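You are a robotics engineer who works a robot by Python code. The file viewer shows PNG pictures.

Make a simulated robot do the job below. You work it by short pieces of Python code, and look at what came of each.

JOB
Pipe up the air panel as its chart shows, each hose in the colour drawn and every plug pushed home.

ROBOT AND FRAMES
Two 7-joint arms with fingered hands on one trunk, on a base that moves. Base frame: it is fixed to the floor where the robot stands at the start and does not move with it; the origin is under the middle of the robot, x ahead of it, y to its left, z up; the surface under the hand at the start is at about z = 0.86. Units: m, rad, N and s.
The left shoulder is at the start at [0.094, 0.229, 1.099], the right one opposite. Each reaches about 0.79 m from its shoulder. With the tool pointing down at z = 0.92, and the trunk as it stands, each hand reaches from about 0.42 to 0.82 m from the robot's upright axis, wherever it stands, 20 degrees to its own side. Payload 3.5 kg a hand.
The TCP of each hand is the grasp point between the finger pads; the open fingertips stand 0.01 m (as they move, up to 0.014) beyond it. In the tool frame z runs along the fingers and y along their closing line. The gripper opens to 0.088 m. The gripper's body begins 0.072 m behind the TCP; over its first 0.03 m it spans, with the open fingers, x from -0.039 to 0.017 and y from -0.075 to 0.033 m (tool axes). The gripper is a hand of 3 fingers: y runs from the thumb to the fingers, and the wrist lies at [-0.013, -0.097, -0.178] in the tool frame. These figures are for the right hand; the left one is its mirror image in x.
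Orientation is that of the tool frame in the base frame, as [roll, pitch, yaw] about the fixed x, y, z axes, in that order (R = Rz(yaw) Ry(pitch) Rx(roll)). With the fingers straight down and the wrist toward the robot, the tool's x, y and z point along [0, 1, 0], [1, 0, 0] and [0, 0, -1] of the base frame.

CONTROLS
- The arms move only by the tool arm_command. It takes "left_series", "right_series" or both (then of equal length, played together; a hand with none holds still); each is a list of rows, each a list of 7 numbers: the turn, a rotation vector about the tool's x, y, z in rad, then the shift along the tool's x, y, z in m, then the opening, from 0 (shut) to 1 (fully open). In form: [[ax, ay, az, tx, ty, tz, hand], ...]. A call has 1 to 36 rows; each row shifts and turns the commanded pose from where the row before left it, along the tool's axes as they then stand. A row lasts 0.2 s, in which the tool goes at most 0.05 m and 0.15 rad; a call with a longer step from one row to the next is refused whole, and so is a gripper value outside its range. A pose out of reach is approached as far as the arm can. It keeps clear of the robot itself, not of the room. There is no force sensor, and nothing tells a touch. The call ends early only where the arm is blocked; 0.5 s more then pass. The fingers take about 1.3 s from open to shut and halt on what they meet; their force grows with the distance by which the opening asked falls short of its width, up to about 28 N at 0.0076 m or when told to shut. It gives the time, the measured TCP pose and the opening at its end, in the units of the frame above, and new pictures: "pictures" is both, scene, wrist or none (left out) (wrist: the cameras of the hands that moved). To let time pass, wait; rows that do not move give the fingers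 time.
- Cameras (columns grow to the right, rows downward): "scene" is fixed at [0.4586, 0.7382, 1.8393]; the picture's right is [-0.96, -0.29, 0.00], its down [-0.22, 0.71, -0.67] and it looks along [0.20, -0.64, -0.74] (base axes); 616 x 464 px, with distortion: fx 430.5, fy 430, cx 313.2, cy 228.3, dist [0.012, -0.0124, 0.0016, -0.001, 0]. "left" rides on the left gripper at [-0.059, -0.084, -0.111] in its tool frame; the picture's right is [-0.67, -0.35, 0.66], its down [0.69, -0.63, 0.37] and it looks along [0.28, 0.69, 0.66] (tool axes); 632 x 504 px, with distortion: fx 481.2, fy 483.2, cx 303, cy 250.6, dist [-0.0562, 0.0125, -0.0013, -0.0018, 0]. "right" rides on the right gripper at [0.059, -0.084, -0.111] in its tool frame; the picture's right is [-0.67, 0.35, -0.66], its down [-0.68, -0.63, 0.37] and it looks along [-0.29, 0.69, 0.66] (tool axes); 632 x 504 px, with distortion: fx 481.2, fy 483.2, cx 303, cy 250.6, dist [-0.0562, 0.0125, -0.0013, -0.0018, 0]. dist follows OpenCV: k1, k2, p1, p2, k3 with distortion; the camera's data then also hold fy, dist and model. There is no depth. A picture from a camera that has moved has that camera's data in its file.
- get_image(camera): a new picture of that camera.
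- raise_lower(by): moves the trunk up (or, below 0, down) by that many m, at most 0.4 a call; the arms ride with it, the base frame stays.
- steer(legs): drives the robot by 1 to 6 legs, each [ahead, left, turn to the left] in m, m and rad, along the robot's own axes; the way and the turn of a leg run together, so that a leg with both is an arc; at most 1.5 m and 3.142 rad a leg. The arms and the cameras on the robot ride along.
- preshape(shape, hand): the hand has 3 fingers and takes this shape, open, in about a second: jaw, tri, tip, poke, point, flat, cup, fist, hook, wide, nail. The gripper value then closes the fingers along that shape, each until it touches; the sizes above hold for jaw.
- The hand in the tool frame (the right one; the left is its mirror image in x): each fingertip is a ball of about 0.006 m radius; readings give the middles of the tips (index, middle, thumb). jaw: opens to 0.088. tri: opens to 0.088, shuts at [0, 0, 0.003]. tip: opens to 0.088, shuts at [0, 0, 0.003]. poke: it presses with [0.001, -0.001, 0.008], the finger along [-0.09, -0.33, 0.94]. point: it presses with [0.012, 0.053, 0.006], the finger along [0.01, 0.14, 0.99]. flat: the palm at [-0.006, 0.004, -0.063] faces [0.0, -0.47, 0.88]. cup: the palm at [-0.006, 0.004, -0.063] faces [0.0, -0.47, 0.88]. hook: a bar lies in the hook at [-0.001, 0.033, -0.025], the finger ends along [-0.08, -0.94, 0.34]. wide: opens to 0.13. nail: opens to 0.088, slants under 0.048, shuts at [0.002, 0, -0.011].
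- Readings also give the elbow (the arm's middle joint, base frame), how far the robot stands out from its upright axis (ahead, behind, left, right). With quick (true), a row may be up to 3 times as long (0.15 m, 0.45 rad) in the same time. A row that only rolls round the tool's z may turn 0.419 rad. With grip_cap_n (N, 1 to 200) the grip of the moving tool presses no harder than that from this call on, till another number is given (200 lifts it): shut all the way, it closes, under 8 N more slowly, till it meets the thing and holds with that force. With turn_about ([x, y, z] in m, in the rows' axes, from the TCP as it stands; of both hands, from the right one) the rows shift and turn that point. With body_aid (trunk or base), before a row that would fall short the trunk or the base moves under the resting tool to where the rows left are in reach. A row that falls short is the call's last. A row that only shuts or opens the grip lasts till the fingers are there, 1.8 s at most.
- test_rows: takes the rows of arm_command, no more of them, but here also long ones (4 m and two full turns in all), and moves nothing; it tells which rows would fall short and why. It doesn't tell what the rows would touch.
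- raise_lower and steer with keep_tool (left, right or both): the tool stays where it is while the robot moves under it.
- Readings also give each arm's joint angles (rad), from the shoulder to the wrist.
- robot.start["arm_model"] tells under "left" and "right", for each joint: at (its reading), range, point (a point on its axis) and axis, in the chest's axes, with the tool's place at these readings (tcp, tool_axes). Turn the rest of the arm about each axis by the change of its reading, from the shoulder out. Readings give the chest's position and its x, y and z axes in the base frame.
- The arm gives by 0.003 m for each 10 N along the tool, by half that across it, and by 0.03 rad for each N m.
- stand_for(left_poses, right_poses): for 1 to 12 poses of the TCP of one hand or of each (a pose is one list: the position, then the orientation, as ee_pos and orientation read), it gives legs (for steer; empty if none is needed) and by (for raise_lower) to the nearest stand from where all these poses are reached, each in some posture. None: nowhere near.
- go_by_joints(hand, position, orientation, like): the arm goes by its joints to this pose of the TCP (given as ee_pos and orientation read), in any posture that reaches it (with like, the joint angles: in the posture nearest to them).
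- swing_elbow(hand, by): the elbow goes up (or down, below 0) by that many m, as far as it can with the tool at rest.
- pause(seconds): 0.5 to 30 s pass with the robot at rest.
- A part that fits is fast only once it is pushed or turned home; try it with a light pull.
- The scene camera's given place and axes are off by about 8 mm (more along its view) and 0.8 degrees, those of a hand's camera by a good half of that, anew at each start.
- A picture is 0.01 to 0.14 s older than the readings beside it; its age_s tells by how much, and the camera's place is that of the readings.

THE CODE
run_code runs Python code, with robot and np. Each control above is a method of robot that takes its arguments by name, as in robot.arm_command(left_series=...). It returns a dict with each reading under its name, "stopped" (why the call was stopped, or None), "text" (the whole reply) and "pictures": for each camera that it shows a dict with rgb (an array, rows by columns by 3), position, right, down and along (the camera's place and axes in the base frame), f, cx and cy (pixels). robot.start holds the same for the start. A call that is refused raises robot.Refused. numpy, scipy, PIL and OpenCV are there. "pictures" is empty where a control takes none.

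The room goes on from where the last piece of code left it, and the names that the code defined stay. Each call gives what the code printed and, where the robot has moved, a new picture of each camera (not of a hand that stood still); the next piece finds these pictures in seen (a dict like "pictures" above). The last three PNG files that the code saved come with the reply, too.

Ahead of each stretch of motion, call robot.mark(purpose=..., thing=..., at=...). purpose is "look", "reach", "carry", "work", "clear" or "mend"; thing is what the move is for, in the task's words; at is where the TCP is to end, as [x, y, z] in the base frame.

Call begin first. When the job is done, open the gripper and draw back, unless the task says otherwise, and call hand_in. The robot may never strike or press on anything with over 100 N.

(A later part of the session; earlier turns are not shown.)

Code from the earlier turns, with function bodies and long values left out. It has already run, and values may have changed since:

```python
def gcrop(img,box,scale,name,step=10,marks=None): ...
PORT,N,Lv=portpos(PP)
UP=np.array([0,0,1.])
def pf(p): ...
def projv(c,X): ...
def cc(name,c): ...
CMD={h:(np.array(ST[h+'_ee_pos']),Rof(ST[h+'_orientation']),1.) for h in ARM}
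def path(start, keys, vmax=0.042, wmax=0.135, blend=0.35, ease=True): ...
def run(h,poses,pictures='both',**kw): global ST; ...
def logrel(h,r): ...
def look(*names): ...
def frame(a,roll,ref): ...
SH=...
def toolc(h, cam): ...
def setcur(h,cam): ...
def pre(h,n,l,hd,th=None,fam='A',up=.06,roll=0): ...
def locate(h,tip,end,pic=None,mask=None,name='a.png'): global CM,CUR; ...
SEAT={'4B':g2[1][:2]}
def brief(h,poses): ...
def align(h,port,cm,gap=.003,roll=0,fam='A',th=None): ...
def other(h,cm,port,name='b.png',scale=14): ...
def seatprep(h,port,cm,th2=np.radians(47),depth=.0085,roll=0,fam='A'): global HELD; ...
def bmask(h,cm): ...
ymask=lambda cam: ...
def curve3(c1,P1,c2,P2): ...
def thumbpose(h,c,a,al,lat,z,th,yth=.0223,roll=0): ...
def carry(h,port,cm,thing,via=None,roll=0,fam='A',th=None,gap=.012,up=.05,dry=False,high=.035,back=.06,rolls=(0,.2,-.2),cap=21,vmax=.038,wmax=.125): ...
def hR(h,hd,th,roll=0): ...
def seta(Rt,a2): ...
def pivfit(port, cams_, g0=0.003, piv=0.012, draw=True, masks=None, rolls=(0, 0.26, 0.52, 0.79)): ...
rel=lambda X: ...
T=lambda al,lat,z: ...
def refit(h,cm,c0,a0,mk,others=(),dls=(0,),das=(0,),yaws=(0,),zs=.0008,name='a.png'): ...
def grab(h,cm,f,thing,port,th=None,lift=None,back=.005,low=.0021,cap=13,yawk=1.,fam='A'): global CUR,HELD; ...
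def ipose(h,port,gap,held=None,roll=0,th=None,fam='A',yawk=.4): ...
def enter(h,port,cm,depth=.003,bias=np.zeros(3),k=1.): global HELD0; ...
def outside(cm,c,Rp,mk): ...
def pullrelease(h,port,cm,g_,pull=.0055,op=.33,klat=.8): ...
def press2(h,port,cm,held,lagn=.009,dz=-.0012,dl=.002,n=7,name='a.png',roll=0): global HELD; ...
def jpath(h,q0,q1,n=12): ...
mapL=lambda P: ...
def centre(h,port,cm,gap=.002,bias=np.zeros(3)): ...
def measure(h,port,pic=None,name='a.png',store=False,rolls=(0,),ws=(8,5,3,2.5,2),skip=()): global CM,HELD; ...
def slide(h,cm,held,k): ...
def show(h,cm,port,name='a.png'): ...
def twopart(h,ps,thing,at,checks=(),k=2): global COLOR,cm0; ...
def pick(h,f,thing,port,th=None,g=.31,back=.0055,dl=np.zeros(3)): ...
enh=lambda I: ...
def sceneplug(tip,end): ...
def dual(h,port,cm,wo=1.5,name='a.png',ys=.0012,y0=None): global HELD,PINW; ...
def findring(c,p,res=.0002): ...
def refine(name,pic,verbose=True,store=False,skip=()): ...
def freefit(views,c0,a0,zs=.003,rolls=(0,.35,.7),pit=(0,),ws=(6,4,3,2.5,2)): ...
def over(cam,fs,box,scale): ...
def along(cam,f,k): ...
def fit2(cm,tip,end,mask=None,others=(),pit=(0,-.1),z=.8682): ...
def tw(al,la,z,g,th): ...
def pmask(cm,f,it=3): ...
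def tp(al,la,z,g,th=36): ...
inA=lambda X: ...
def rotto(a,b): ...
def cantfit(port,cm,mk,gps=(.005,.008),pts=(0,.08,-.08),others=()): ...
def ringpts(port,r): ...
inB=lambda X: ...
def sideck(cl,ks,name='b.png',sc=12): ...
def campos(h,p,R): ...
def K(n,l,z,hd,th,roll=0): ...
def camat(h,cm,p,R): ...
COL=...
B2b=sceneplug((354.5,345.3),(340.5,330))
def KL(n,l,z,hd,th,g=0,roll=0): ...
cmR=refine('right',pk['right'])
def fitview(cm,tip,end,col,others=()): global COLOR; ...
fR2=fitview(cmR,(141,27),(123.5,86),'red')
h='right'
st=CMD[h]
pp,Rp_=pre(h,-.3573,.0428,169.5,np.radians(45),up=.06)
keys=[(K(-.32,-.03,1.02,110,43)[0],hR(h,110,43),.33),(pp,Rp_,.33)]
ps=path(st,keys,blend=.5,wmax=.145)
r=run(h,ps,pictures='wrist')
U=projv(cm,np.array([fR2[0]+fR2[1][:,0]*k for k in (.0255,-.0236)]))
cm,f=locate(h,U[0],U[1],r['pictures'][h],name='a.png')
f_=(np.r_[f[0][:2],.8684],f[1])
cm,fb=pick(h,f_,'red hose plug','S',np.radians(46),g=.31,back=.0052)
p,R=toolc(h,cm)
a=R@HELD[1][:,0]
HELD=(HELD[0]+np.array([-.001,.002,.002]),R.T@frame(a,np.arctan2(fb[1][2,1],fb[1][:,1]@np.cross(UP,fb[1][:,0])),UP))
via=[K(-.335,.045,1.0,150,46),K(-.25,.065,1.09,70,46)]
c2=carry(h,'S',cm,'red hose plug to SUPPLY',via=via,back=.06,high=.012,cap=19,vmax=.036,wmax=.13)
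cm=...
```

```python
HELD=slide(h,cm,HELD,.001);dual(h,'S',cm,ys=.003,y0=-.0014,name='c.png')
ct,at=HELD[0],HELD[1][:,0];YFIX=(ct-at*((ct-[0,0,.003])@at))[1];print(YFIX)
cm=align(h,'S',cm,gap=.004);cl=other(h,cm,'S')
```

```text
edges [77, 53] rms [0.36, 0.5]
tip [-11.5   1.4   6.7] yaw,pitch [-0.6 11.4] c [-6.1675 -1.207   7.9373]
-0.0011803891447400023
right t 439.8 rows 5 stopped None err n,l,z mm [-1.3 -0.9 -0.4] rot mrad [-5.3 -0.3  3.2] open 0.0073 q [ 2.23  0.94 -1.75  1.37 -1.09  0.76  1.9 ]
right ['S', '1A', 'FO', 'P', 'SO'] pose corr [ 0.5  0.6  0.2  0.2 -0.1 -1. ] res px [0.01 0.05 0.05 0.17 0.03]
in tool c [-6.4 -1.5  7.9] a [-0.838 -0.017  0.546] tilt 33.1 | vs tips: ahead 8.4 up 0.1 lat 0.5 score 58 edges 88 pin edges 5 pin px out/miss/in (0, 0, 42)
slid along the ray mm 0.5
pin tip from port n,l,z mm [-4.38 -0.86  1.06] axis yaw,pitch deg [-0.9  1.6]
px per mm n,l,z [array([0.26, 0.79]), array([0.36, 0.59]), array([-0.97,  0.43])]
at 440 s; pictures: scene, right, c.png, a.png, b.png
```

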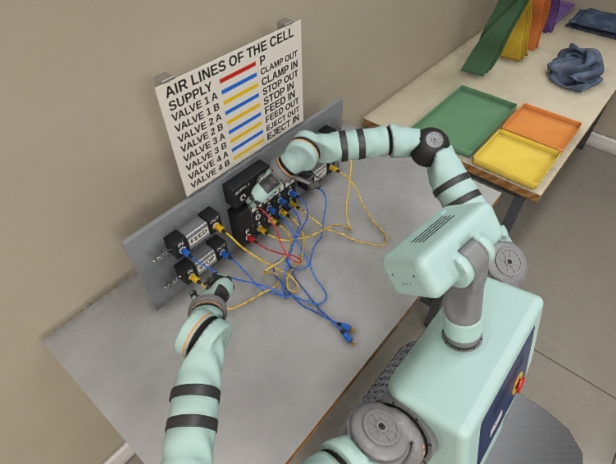

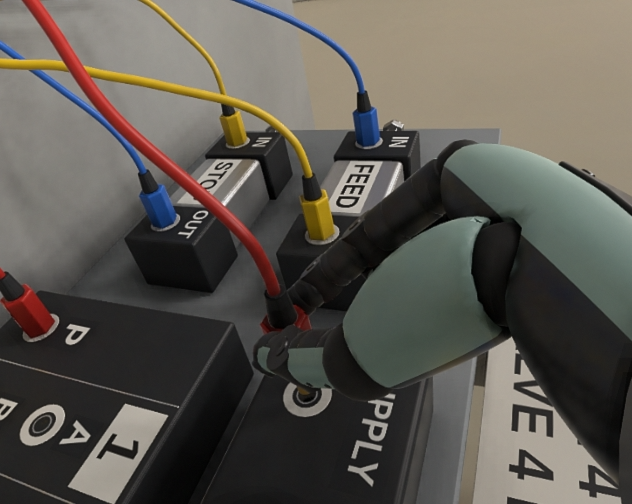

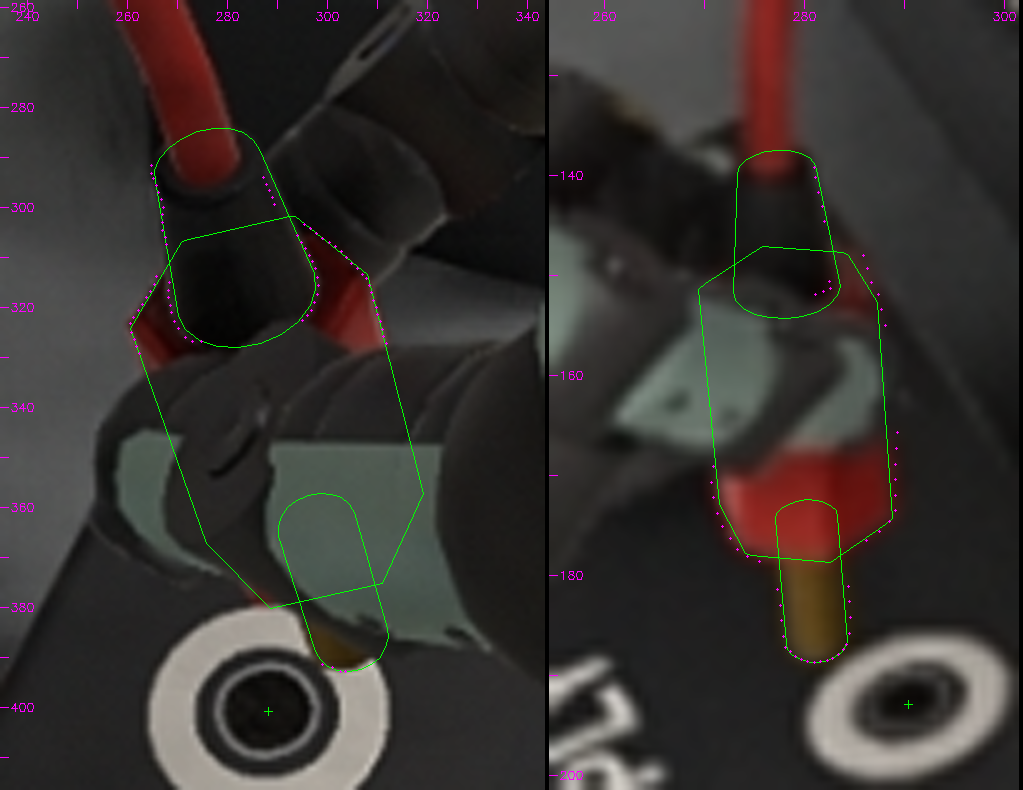

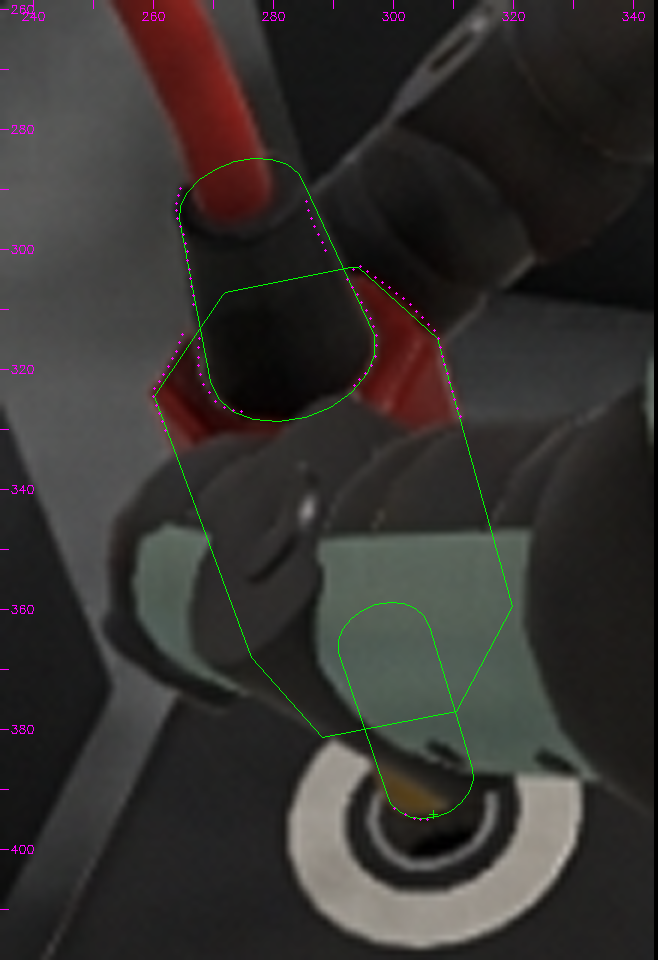

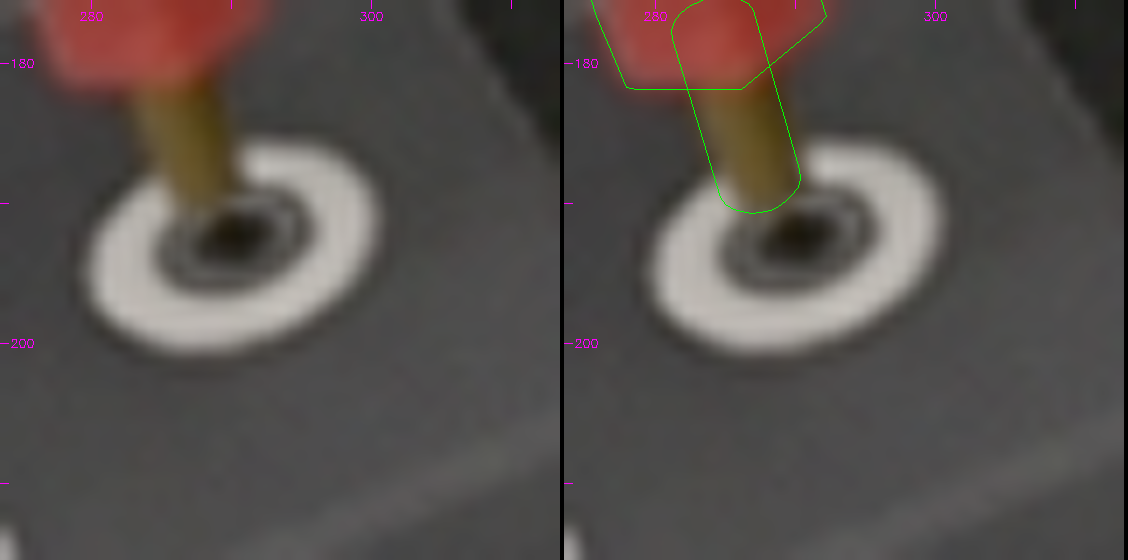

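```python
cm=enter(h,'S',cm,depth=.005);cl=other(h,cm,'S')
```

```text
right t 441.1 rows 4 stopped None err n,l,z mm [-1.2  0.7  0.7] rot mrad [-0.1  2.9  1.8] open 0.0076 q [ 2.22  0.91 -1.74  1.31 -1.08  0.78  1.86]
[  1.8   9.1   4.    1.1 -13.5   3.1]
right ['S', '1A', 'FO', 'P', 'SO'] pose corr [-0.4  0.3  0.   0.9 -1.1 -1.3] res px [0.03 0.06 0.16 0.18 0.16]
in tool c [-6.2 -0.6  9. ] a [-0.828 -0.01   0.561] tilt 34.1 | vs tips: ahead 9.4 up -0.2 lat 1.6 score 53 edges 87 pin edges 2 pin px out/miss/in (0, 0, 0)
slid along the ray mm -1.3
pin tip from port n,l,z mm [ 3.5   0.96 -0.36] axis yaw,pitch deg [-0.5  0.5]
lag [ 0.6 -0.7 -0.5]
px per mm n,l,z [array([0.26, 0.79]), array([0.36, 0.59]), array([-0.97,  0.43])]
at 441 s; pictures: scene, right, a.png, b.png
```

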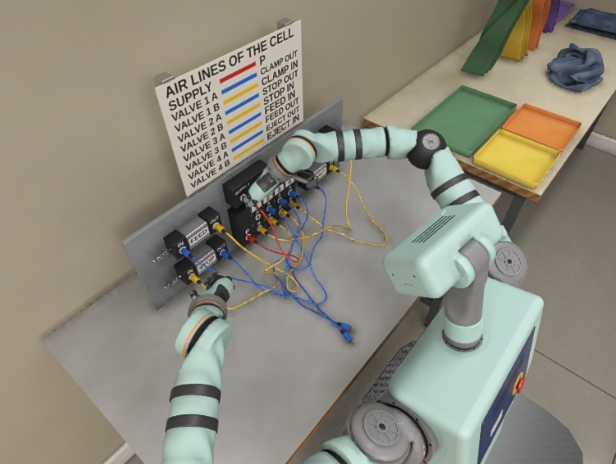

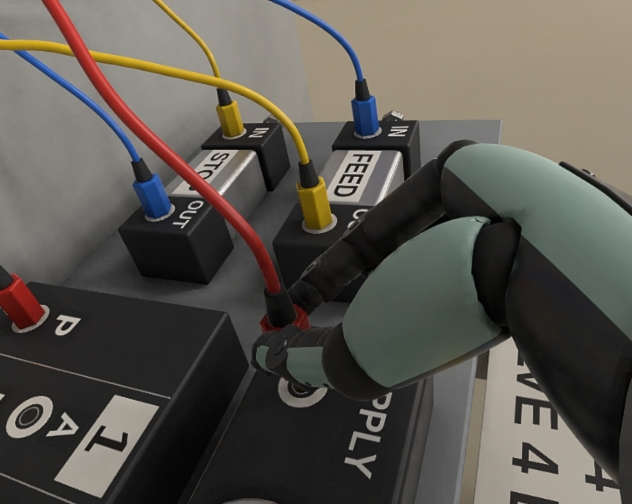

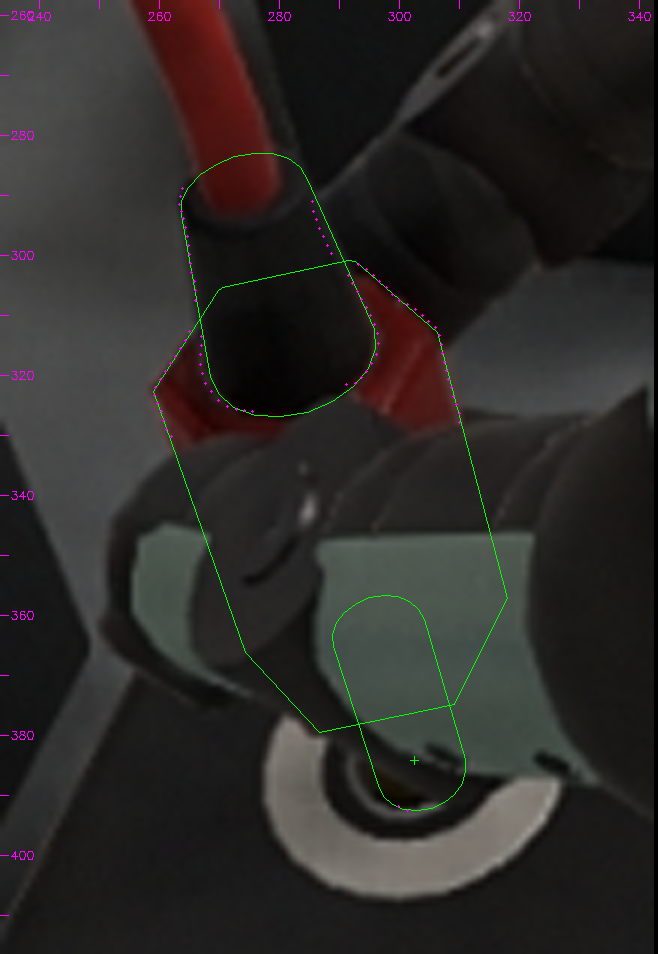

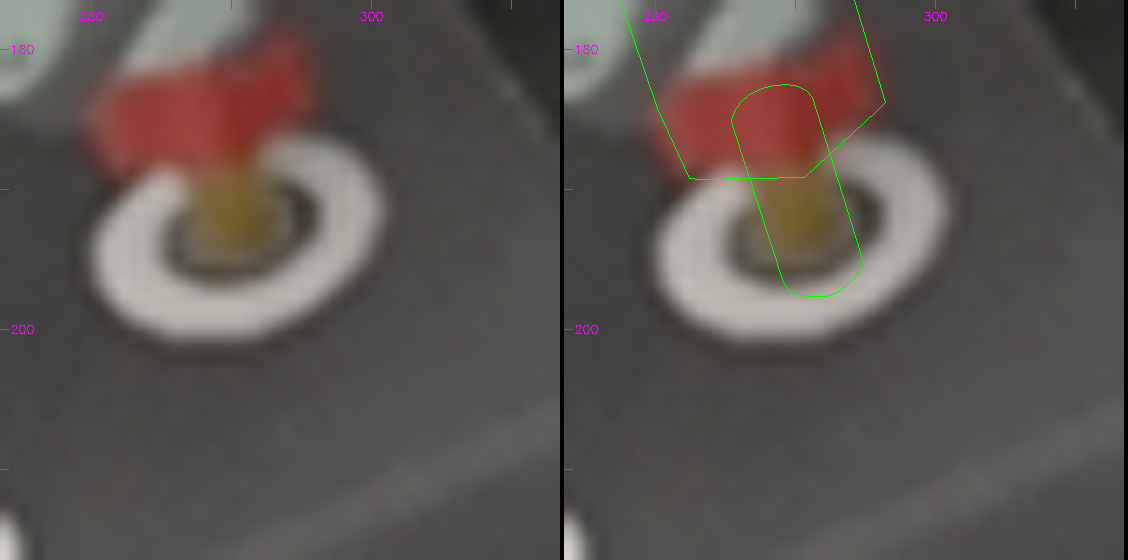

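```python
cm=seatprep(h,'S',cm,np.radians(45),depth=.0085);cl=other(h,cm,'S')
```

```text
right t 442.6 rows 6 stopped None err n,l,z mm [-0.2 -0.7 -0.3] rot mrad [ 3.  -0.6  0.4] open 0.0081 q [ 2.26  0.96 -1.82  1.47 -1.21  0.53  2.04]
[  0.8   8.8   3.2   1.  -11.6   2.1]
right ['S', '1A', 'FO', 'SO'] pose corr [-0.2 -0.2 -0.2  0.6 -0.4  0.7] res px [0.04 0.04 0.13 0.24]
in tool c [-4.3 -0.6  8.6] a [-0.69   0.04   0.723] tilt 46.3 | vs tips: ahead 7.9 up -0.3 lat 0.8 score 41 edges 78 pin edges 0 pin px out/miss/in (0, 0, 0)
slid along the ray mm -0.5
pin tip from port n,l,z mm [ 7.53  1.32 -0.64] axis yaw,pitch deg [ 2.1 -1.5]
lag [-0.2 -0.1  0.1]
px per mm n,l,z [array([0.26, 0.79]), array([0.36, 0.59]), array([-0.97,  0.43])]
at 443 s; pictures: scene, right, a.png, b.png
```

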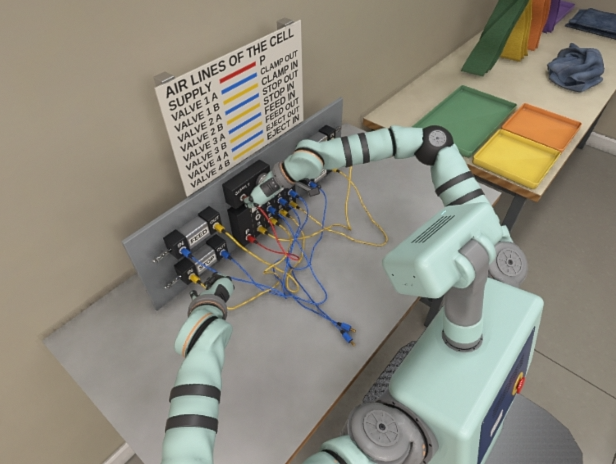

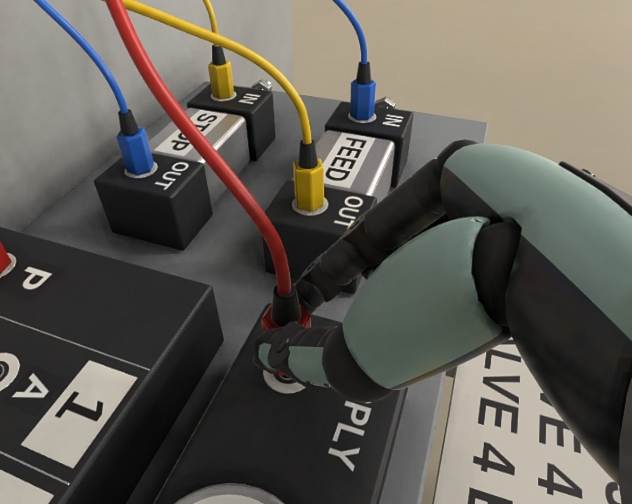

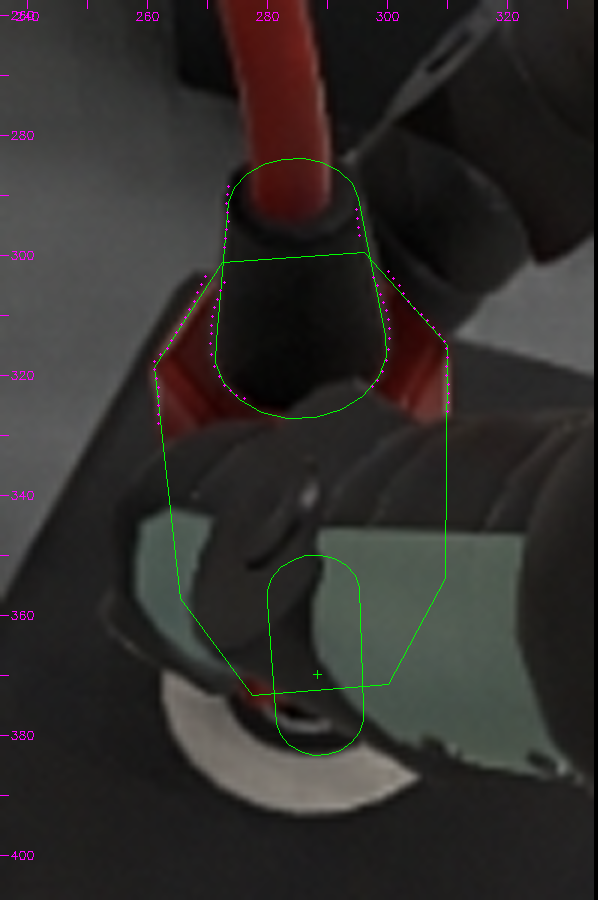

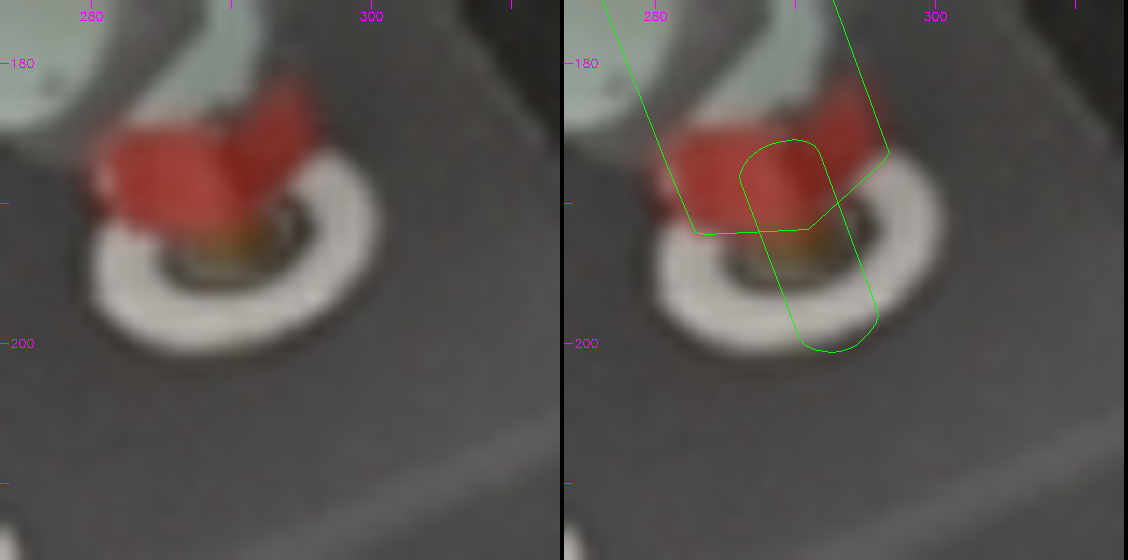

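```python
HELD0=HELD
cm,g=press2(h,'S',cm,HELD0,lagn=.012,dl=.0014,dz=-.0012,n=6)
SEAT['S']=g[1][:2];cl=refine('left',look('left')['left'],verbose=False);sideck(cl,['S'],'b.png')
```

```text
to go 6.6 lat [ 0.  -0.3 -0.1]
right t 444.0 rows 6 stopped None err n,l,z mm [-9.7  0.5  2.4] rot mrad [-2.6  2.8 -4.7] open 0.0074 q [ 2.21  0.92 -1.78  1.38 -1.17  0.58  1.94]
[  0.8   8.8   3.2   2.7 -11.3   1.5]
right ['FO', 'SO'] pose corr [ 0.  -0.4  0.   0.4  0.2 -0.6] res px [0.15 0.12]
lag [ 9.4 -0.6 -1.9] tips from face [-16.3   0.1   1.3]
gap mm -0.1 score 39 [-11.9  -0.   -0. ]
S gap mm 0.7 score 43 centre [-12.7  -0.5   0.2] yaw,pitch [ 1.5 -0.5]
at 444 s; pictures: scene, right, left, a.png, b.png
```

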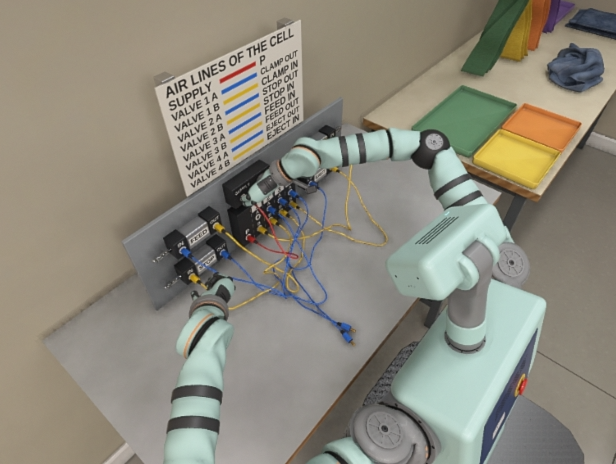

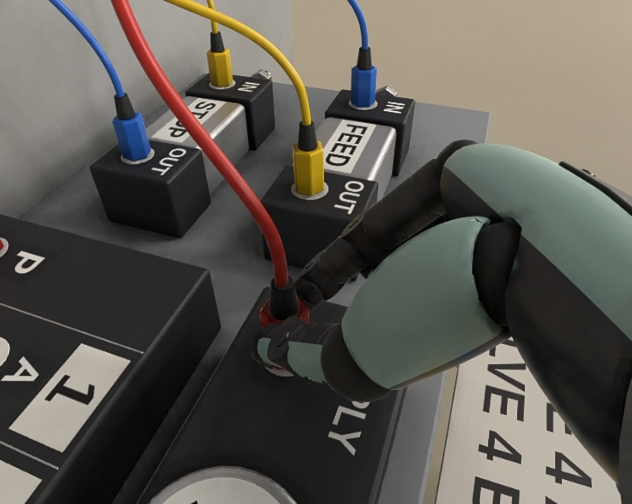

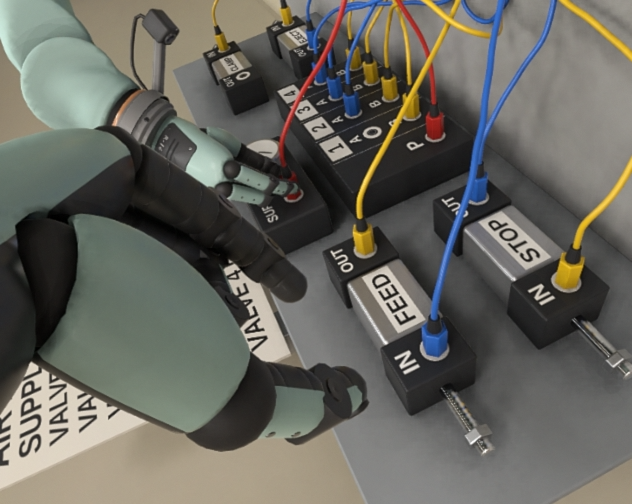

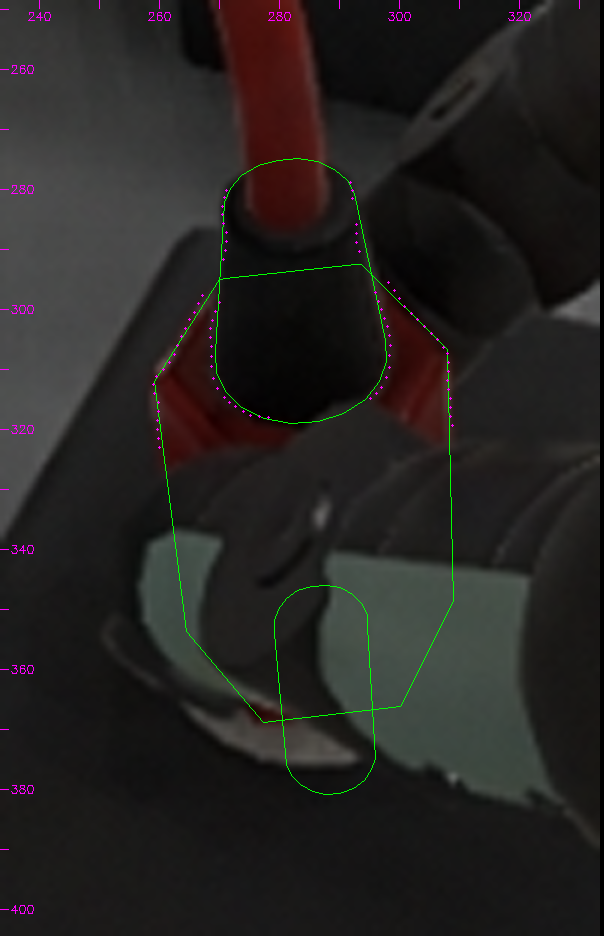

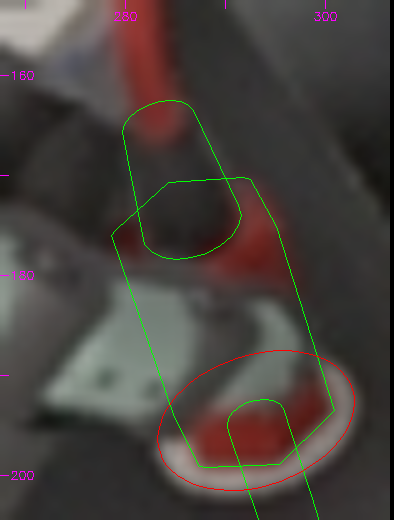

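```python
cm,g=pullrelease(h,'S',cm,g);YFIX=None;cmR=cm;cl=refine('left',look('left')['left'],verbose=False)
ims=[]
for k in ('FO','FI','SO','SI'):
    COLOR=COL[k];pivfit(k,[cmR],g0=.001);gp=pivfit(k,[cmR,cl],g0=.001)
sideck(cmR,['FO','FI','SO','SI'],'b.png')
cs=cc('scene',look('scene')['scene']);gcrop(cs['rgb'],(235,195,375,355),7,'c.png')
```

```text
right t 445.0 rows 3 stopped None err n,l,z mm [ 2.4 -0.3 -1.7] rot mrad [ 2.  -2.1  1. ] open 0.0069 q [ 2.24  0.95 -1.81  1.44 -1.2   0.54  2.01]
[  0.8   8.8   3.2  -0.1 -10.8   2. ]
pull lag [-2.6 -0.1  1.3]
gap mm 0.4 score 31 [-12.4  -0.2  -0.4]
right t 446.5 rows 1 stopped None err n,l,z mm [-0.1 -0.4 -0.9] rot mrad [ 0.  -3.1  1. ] open 0.0317 q [ 2.24  0.95 -1.81  1.44 -1.2   0.54  2.02]
[  0.8  20.    2.8   0.1 -21.    2.1]
gap mm -0.0 score 50 [-12.   -0.2  -0.2]
FO gap mm 0.4 score 89 centre [-12.4   0.2  -0.5] yaw,pitch [-0.3  1.3]
FO gap mm 0.8 score 118 centre [-12.8  -0.2  -0.3] yaw,pitch [0.5 0.9]
FI gap mm 0.4 score 61 centre [-12.4   0.1  -0.4] yaw,pitch [-0.2  1. ]
FI gap mm 0.4 score 111 centre [-12.4   0.2  -0.4] yaw,pitch [-0.5  1. ]
SO gap mm 0.4 score 87 centre [-12.4   0.1  -0.2] yaw,pitch [-0.3  0.5]
SO gap mm 0.4 score 118 centre [-12.4   0.1  -0.2] yaw,pitch [-0.2  0.5]
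SI gap mm 0.4 score 66 centre [-12.4   0.3  -0.1] yaw,pitch [-0.6  0.2]
SI gap mm 0.5 score 106 centre [-12.5   0.2  -0.1] yaw,pitch [-0.4  0.1]
at 446 s; pictures: scene, right, left, a.png, b.png, c.png
```

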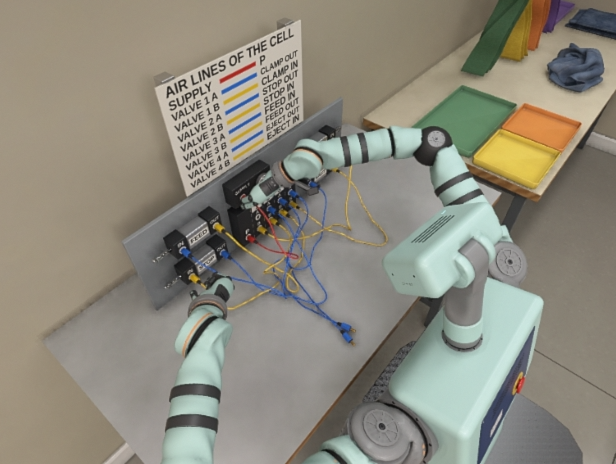

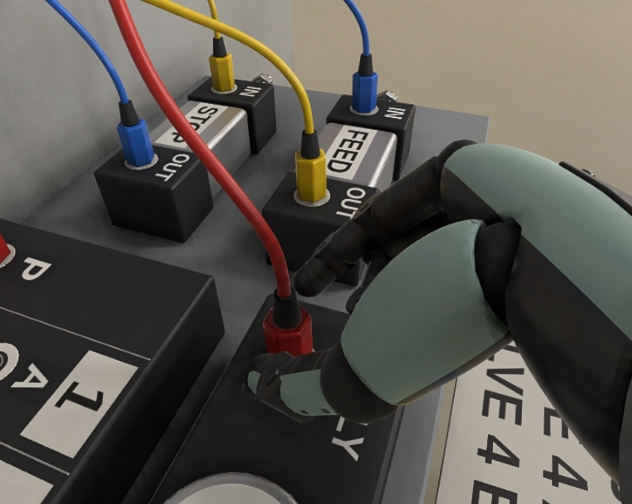

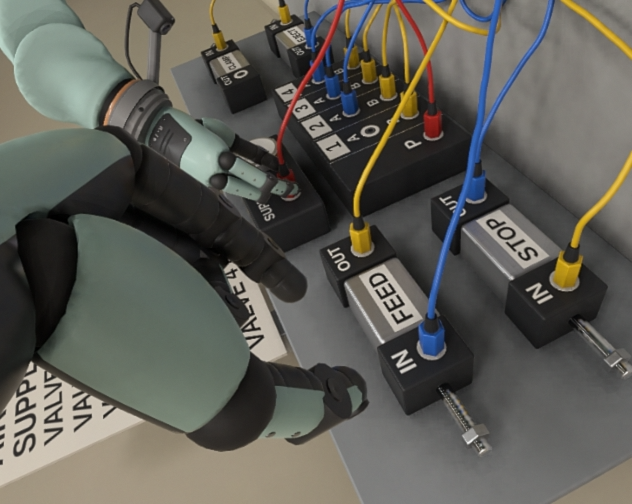

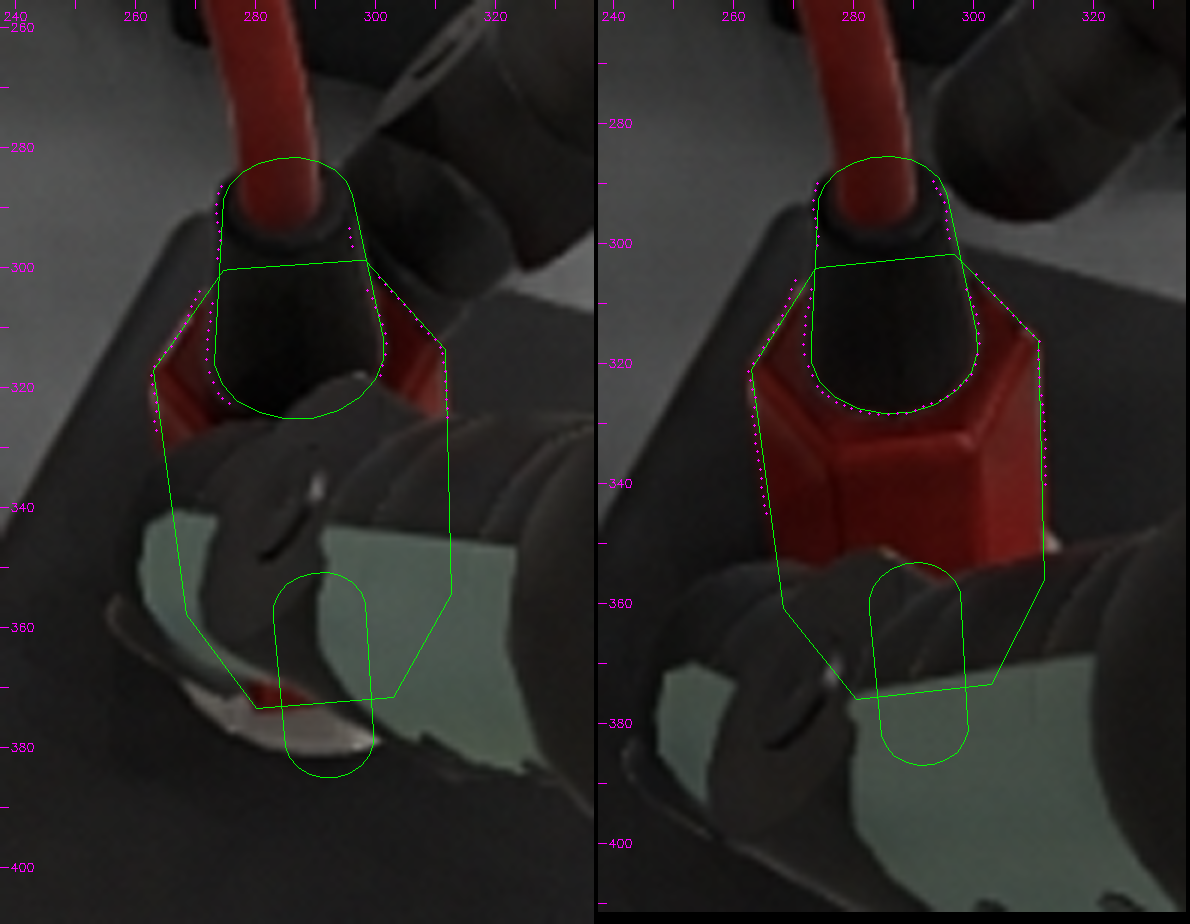

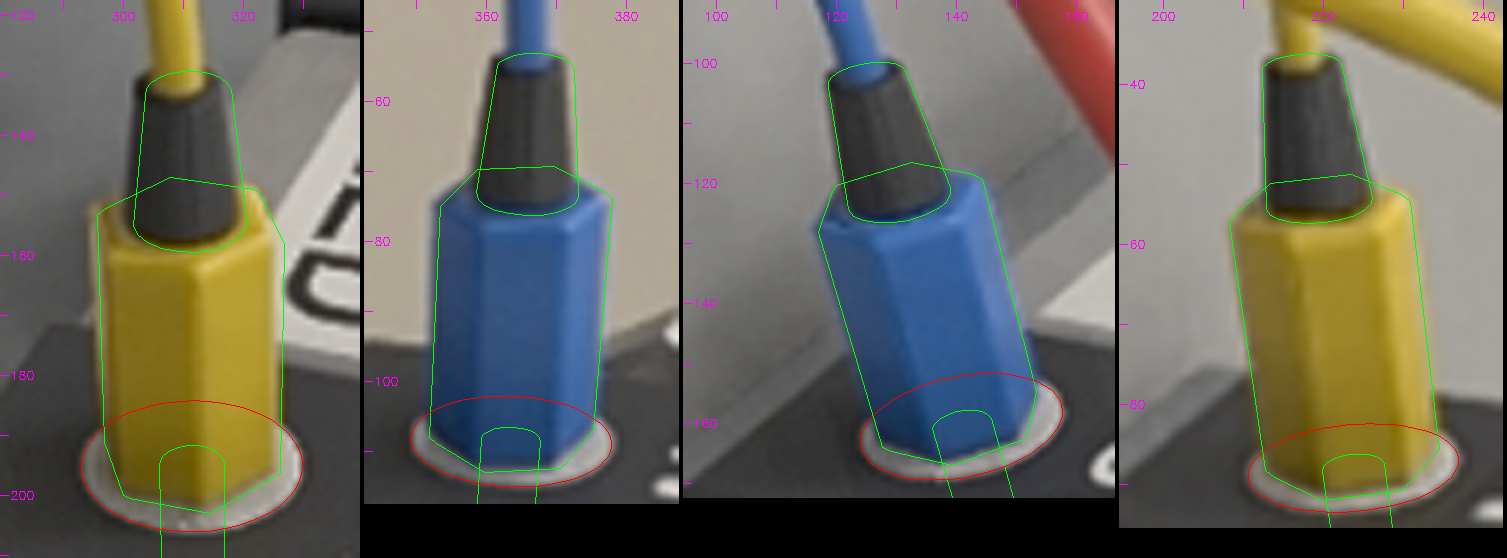

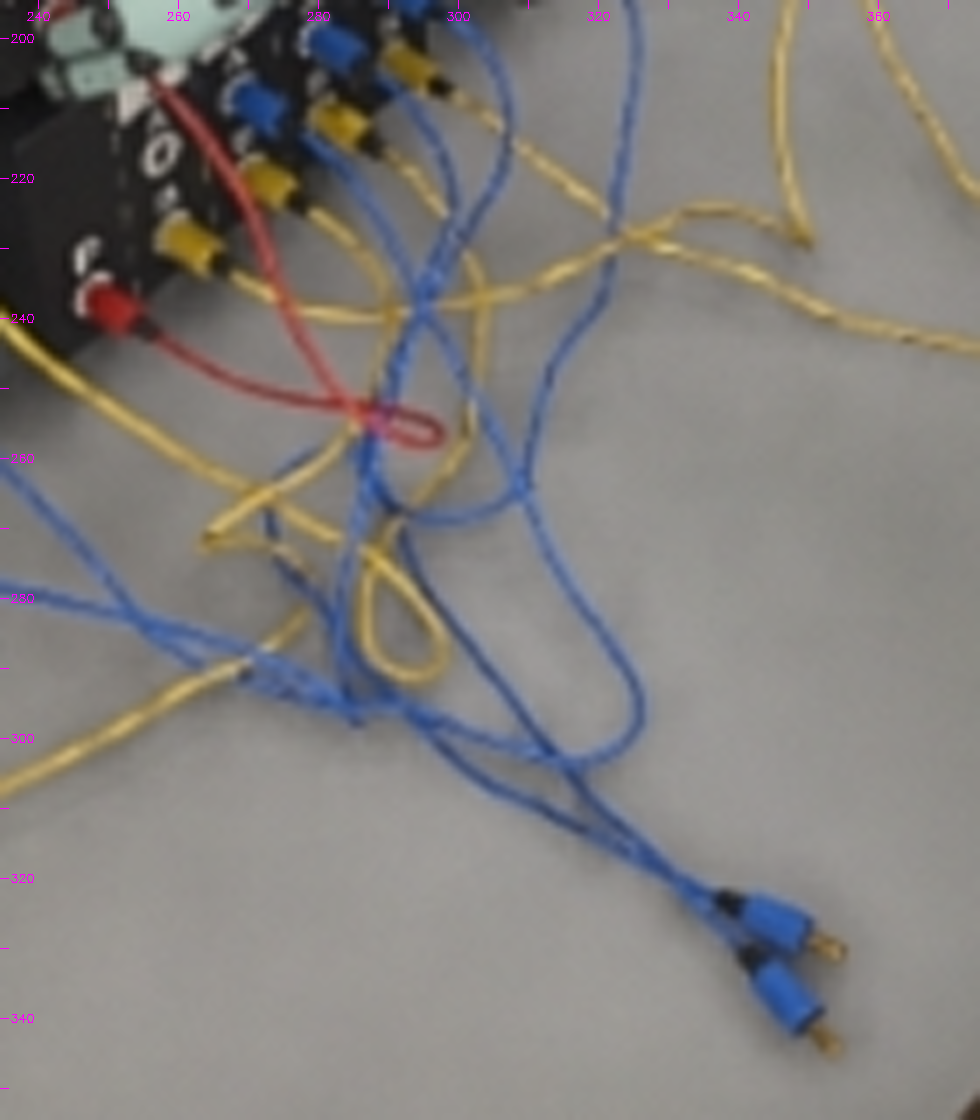

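```python
COLOR='blue';setcur(h,cmR);st=CMD[h]
pp,Rp_=pre(h,B2b[0]-.005,B2b[1]+.003,165,np.radians(44),up=.06)
def KR(n,l,z,hd,th,g): p_,R_,_=K(n,l,z,hd,th);return (p_,R_,g)
keys=[(st[0]+.04*UP-.035*N,st[1],.33),KR(-.24,.07,1.10,40,44,.33),KR(-.36,.10,1.02,115,44,.38),(pp,Rp_,.42)]
ps=path(st,keys,blend=.5,wmax=.145);print(len(ps),brief(h,ps+[(pp-.06*UP,Rp_,.33)]))
robot.mark(purpose='reach',thing='blue hose plug for valve 1 A',at=list(pp-.06*UP))
r=run(h,ps,pictures='wrist');logrel(h,r);cm=refine(h,r['pictures'][h]);CM=cm
cl=refine('left',look('left')['left'],verbose=False);sideck(cl,['S','P'],'b.png')
gcrop(cm['rgb'],(40,130,280,400),4,'a.png')
```

```text
23 every row is in reach
right t 451.6 rows 23 stopped None err n,l,z mm [-0.4 -1.4  0.3] rot mrad [-3.8  2.9  0.9] open 0.036 q [ 2.02  0.43 -1.62  1.57 -1.46  2.37 -0.98]
right no ports
at 452 s; pictures: scene, right, b.png, a.png
```

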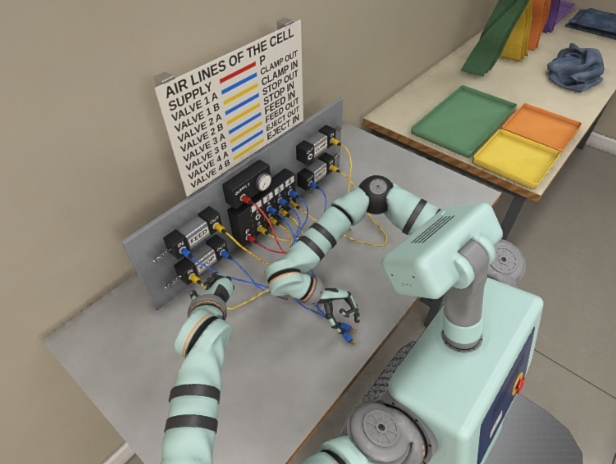

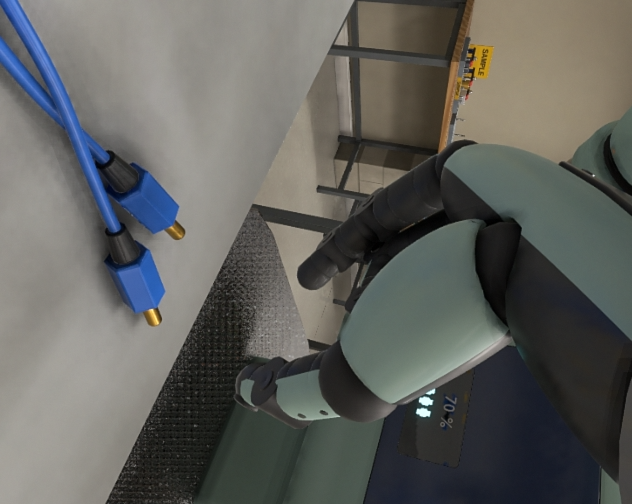

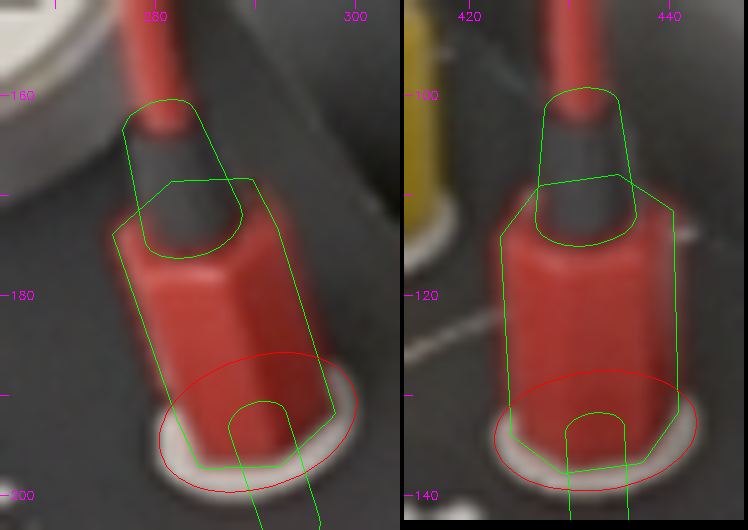

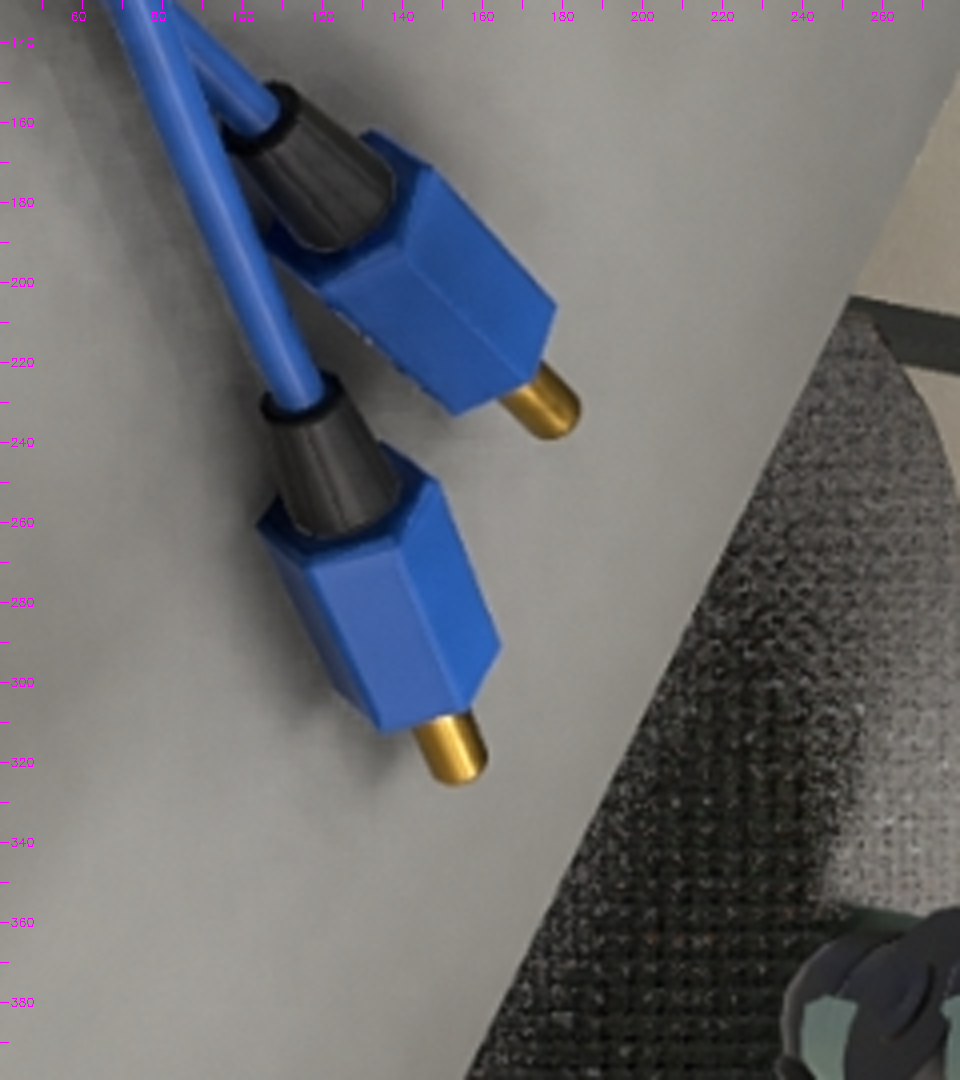

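```python
import inspect
print(h,COLOR,YFIX)
fb_=fit2(cm,(154,323),(114,229),z=.8675)
fa_=fit2(cm,(179,236),(104,156),z=.8675)
for f in (fb_,fa_):
    a=f[1][:,0];print(pf(f[0]),np.degrees(np.arctan2(a@Lv,a@N)),np.degrees(a[2]))
from PIL import Image
Image.fromarray(over(cm,[fb_,fa_],(40,100,300,380),4)).save('a.png')
Image.fromarray(cm['rgb']).resize((1264,1008)).save('b.png')
sc=look('scene')['scene'];Image.fromarray(sc['rgb']).resize((1232,928)).save('c.png')
print(SH)
```

```text
right blue None
score 133 [-0.3894  0.135   0.868 ] heading 168.2 pitch -0.4 tip z 0.8678
score 141 [-0.3698  0.1136  0.8684] heading -170.8 pitch 4.4 tip z 0.8704
[-0.3894  0.135   0.868 ] 168.21384482999392 -0.43007782400589817
[-0.3698  0.1136  0.8684] -170.79545002657375 4.3848885526151795
[0.0079 0.024  0.0028 0.0146 0.0046 0.0034 0.0116]
at 452 s; pictures: a.png, b.png, c.png
```

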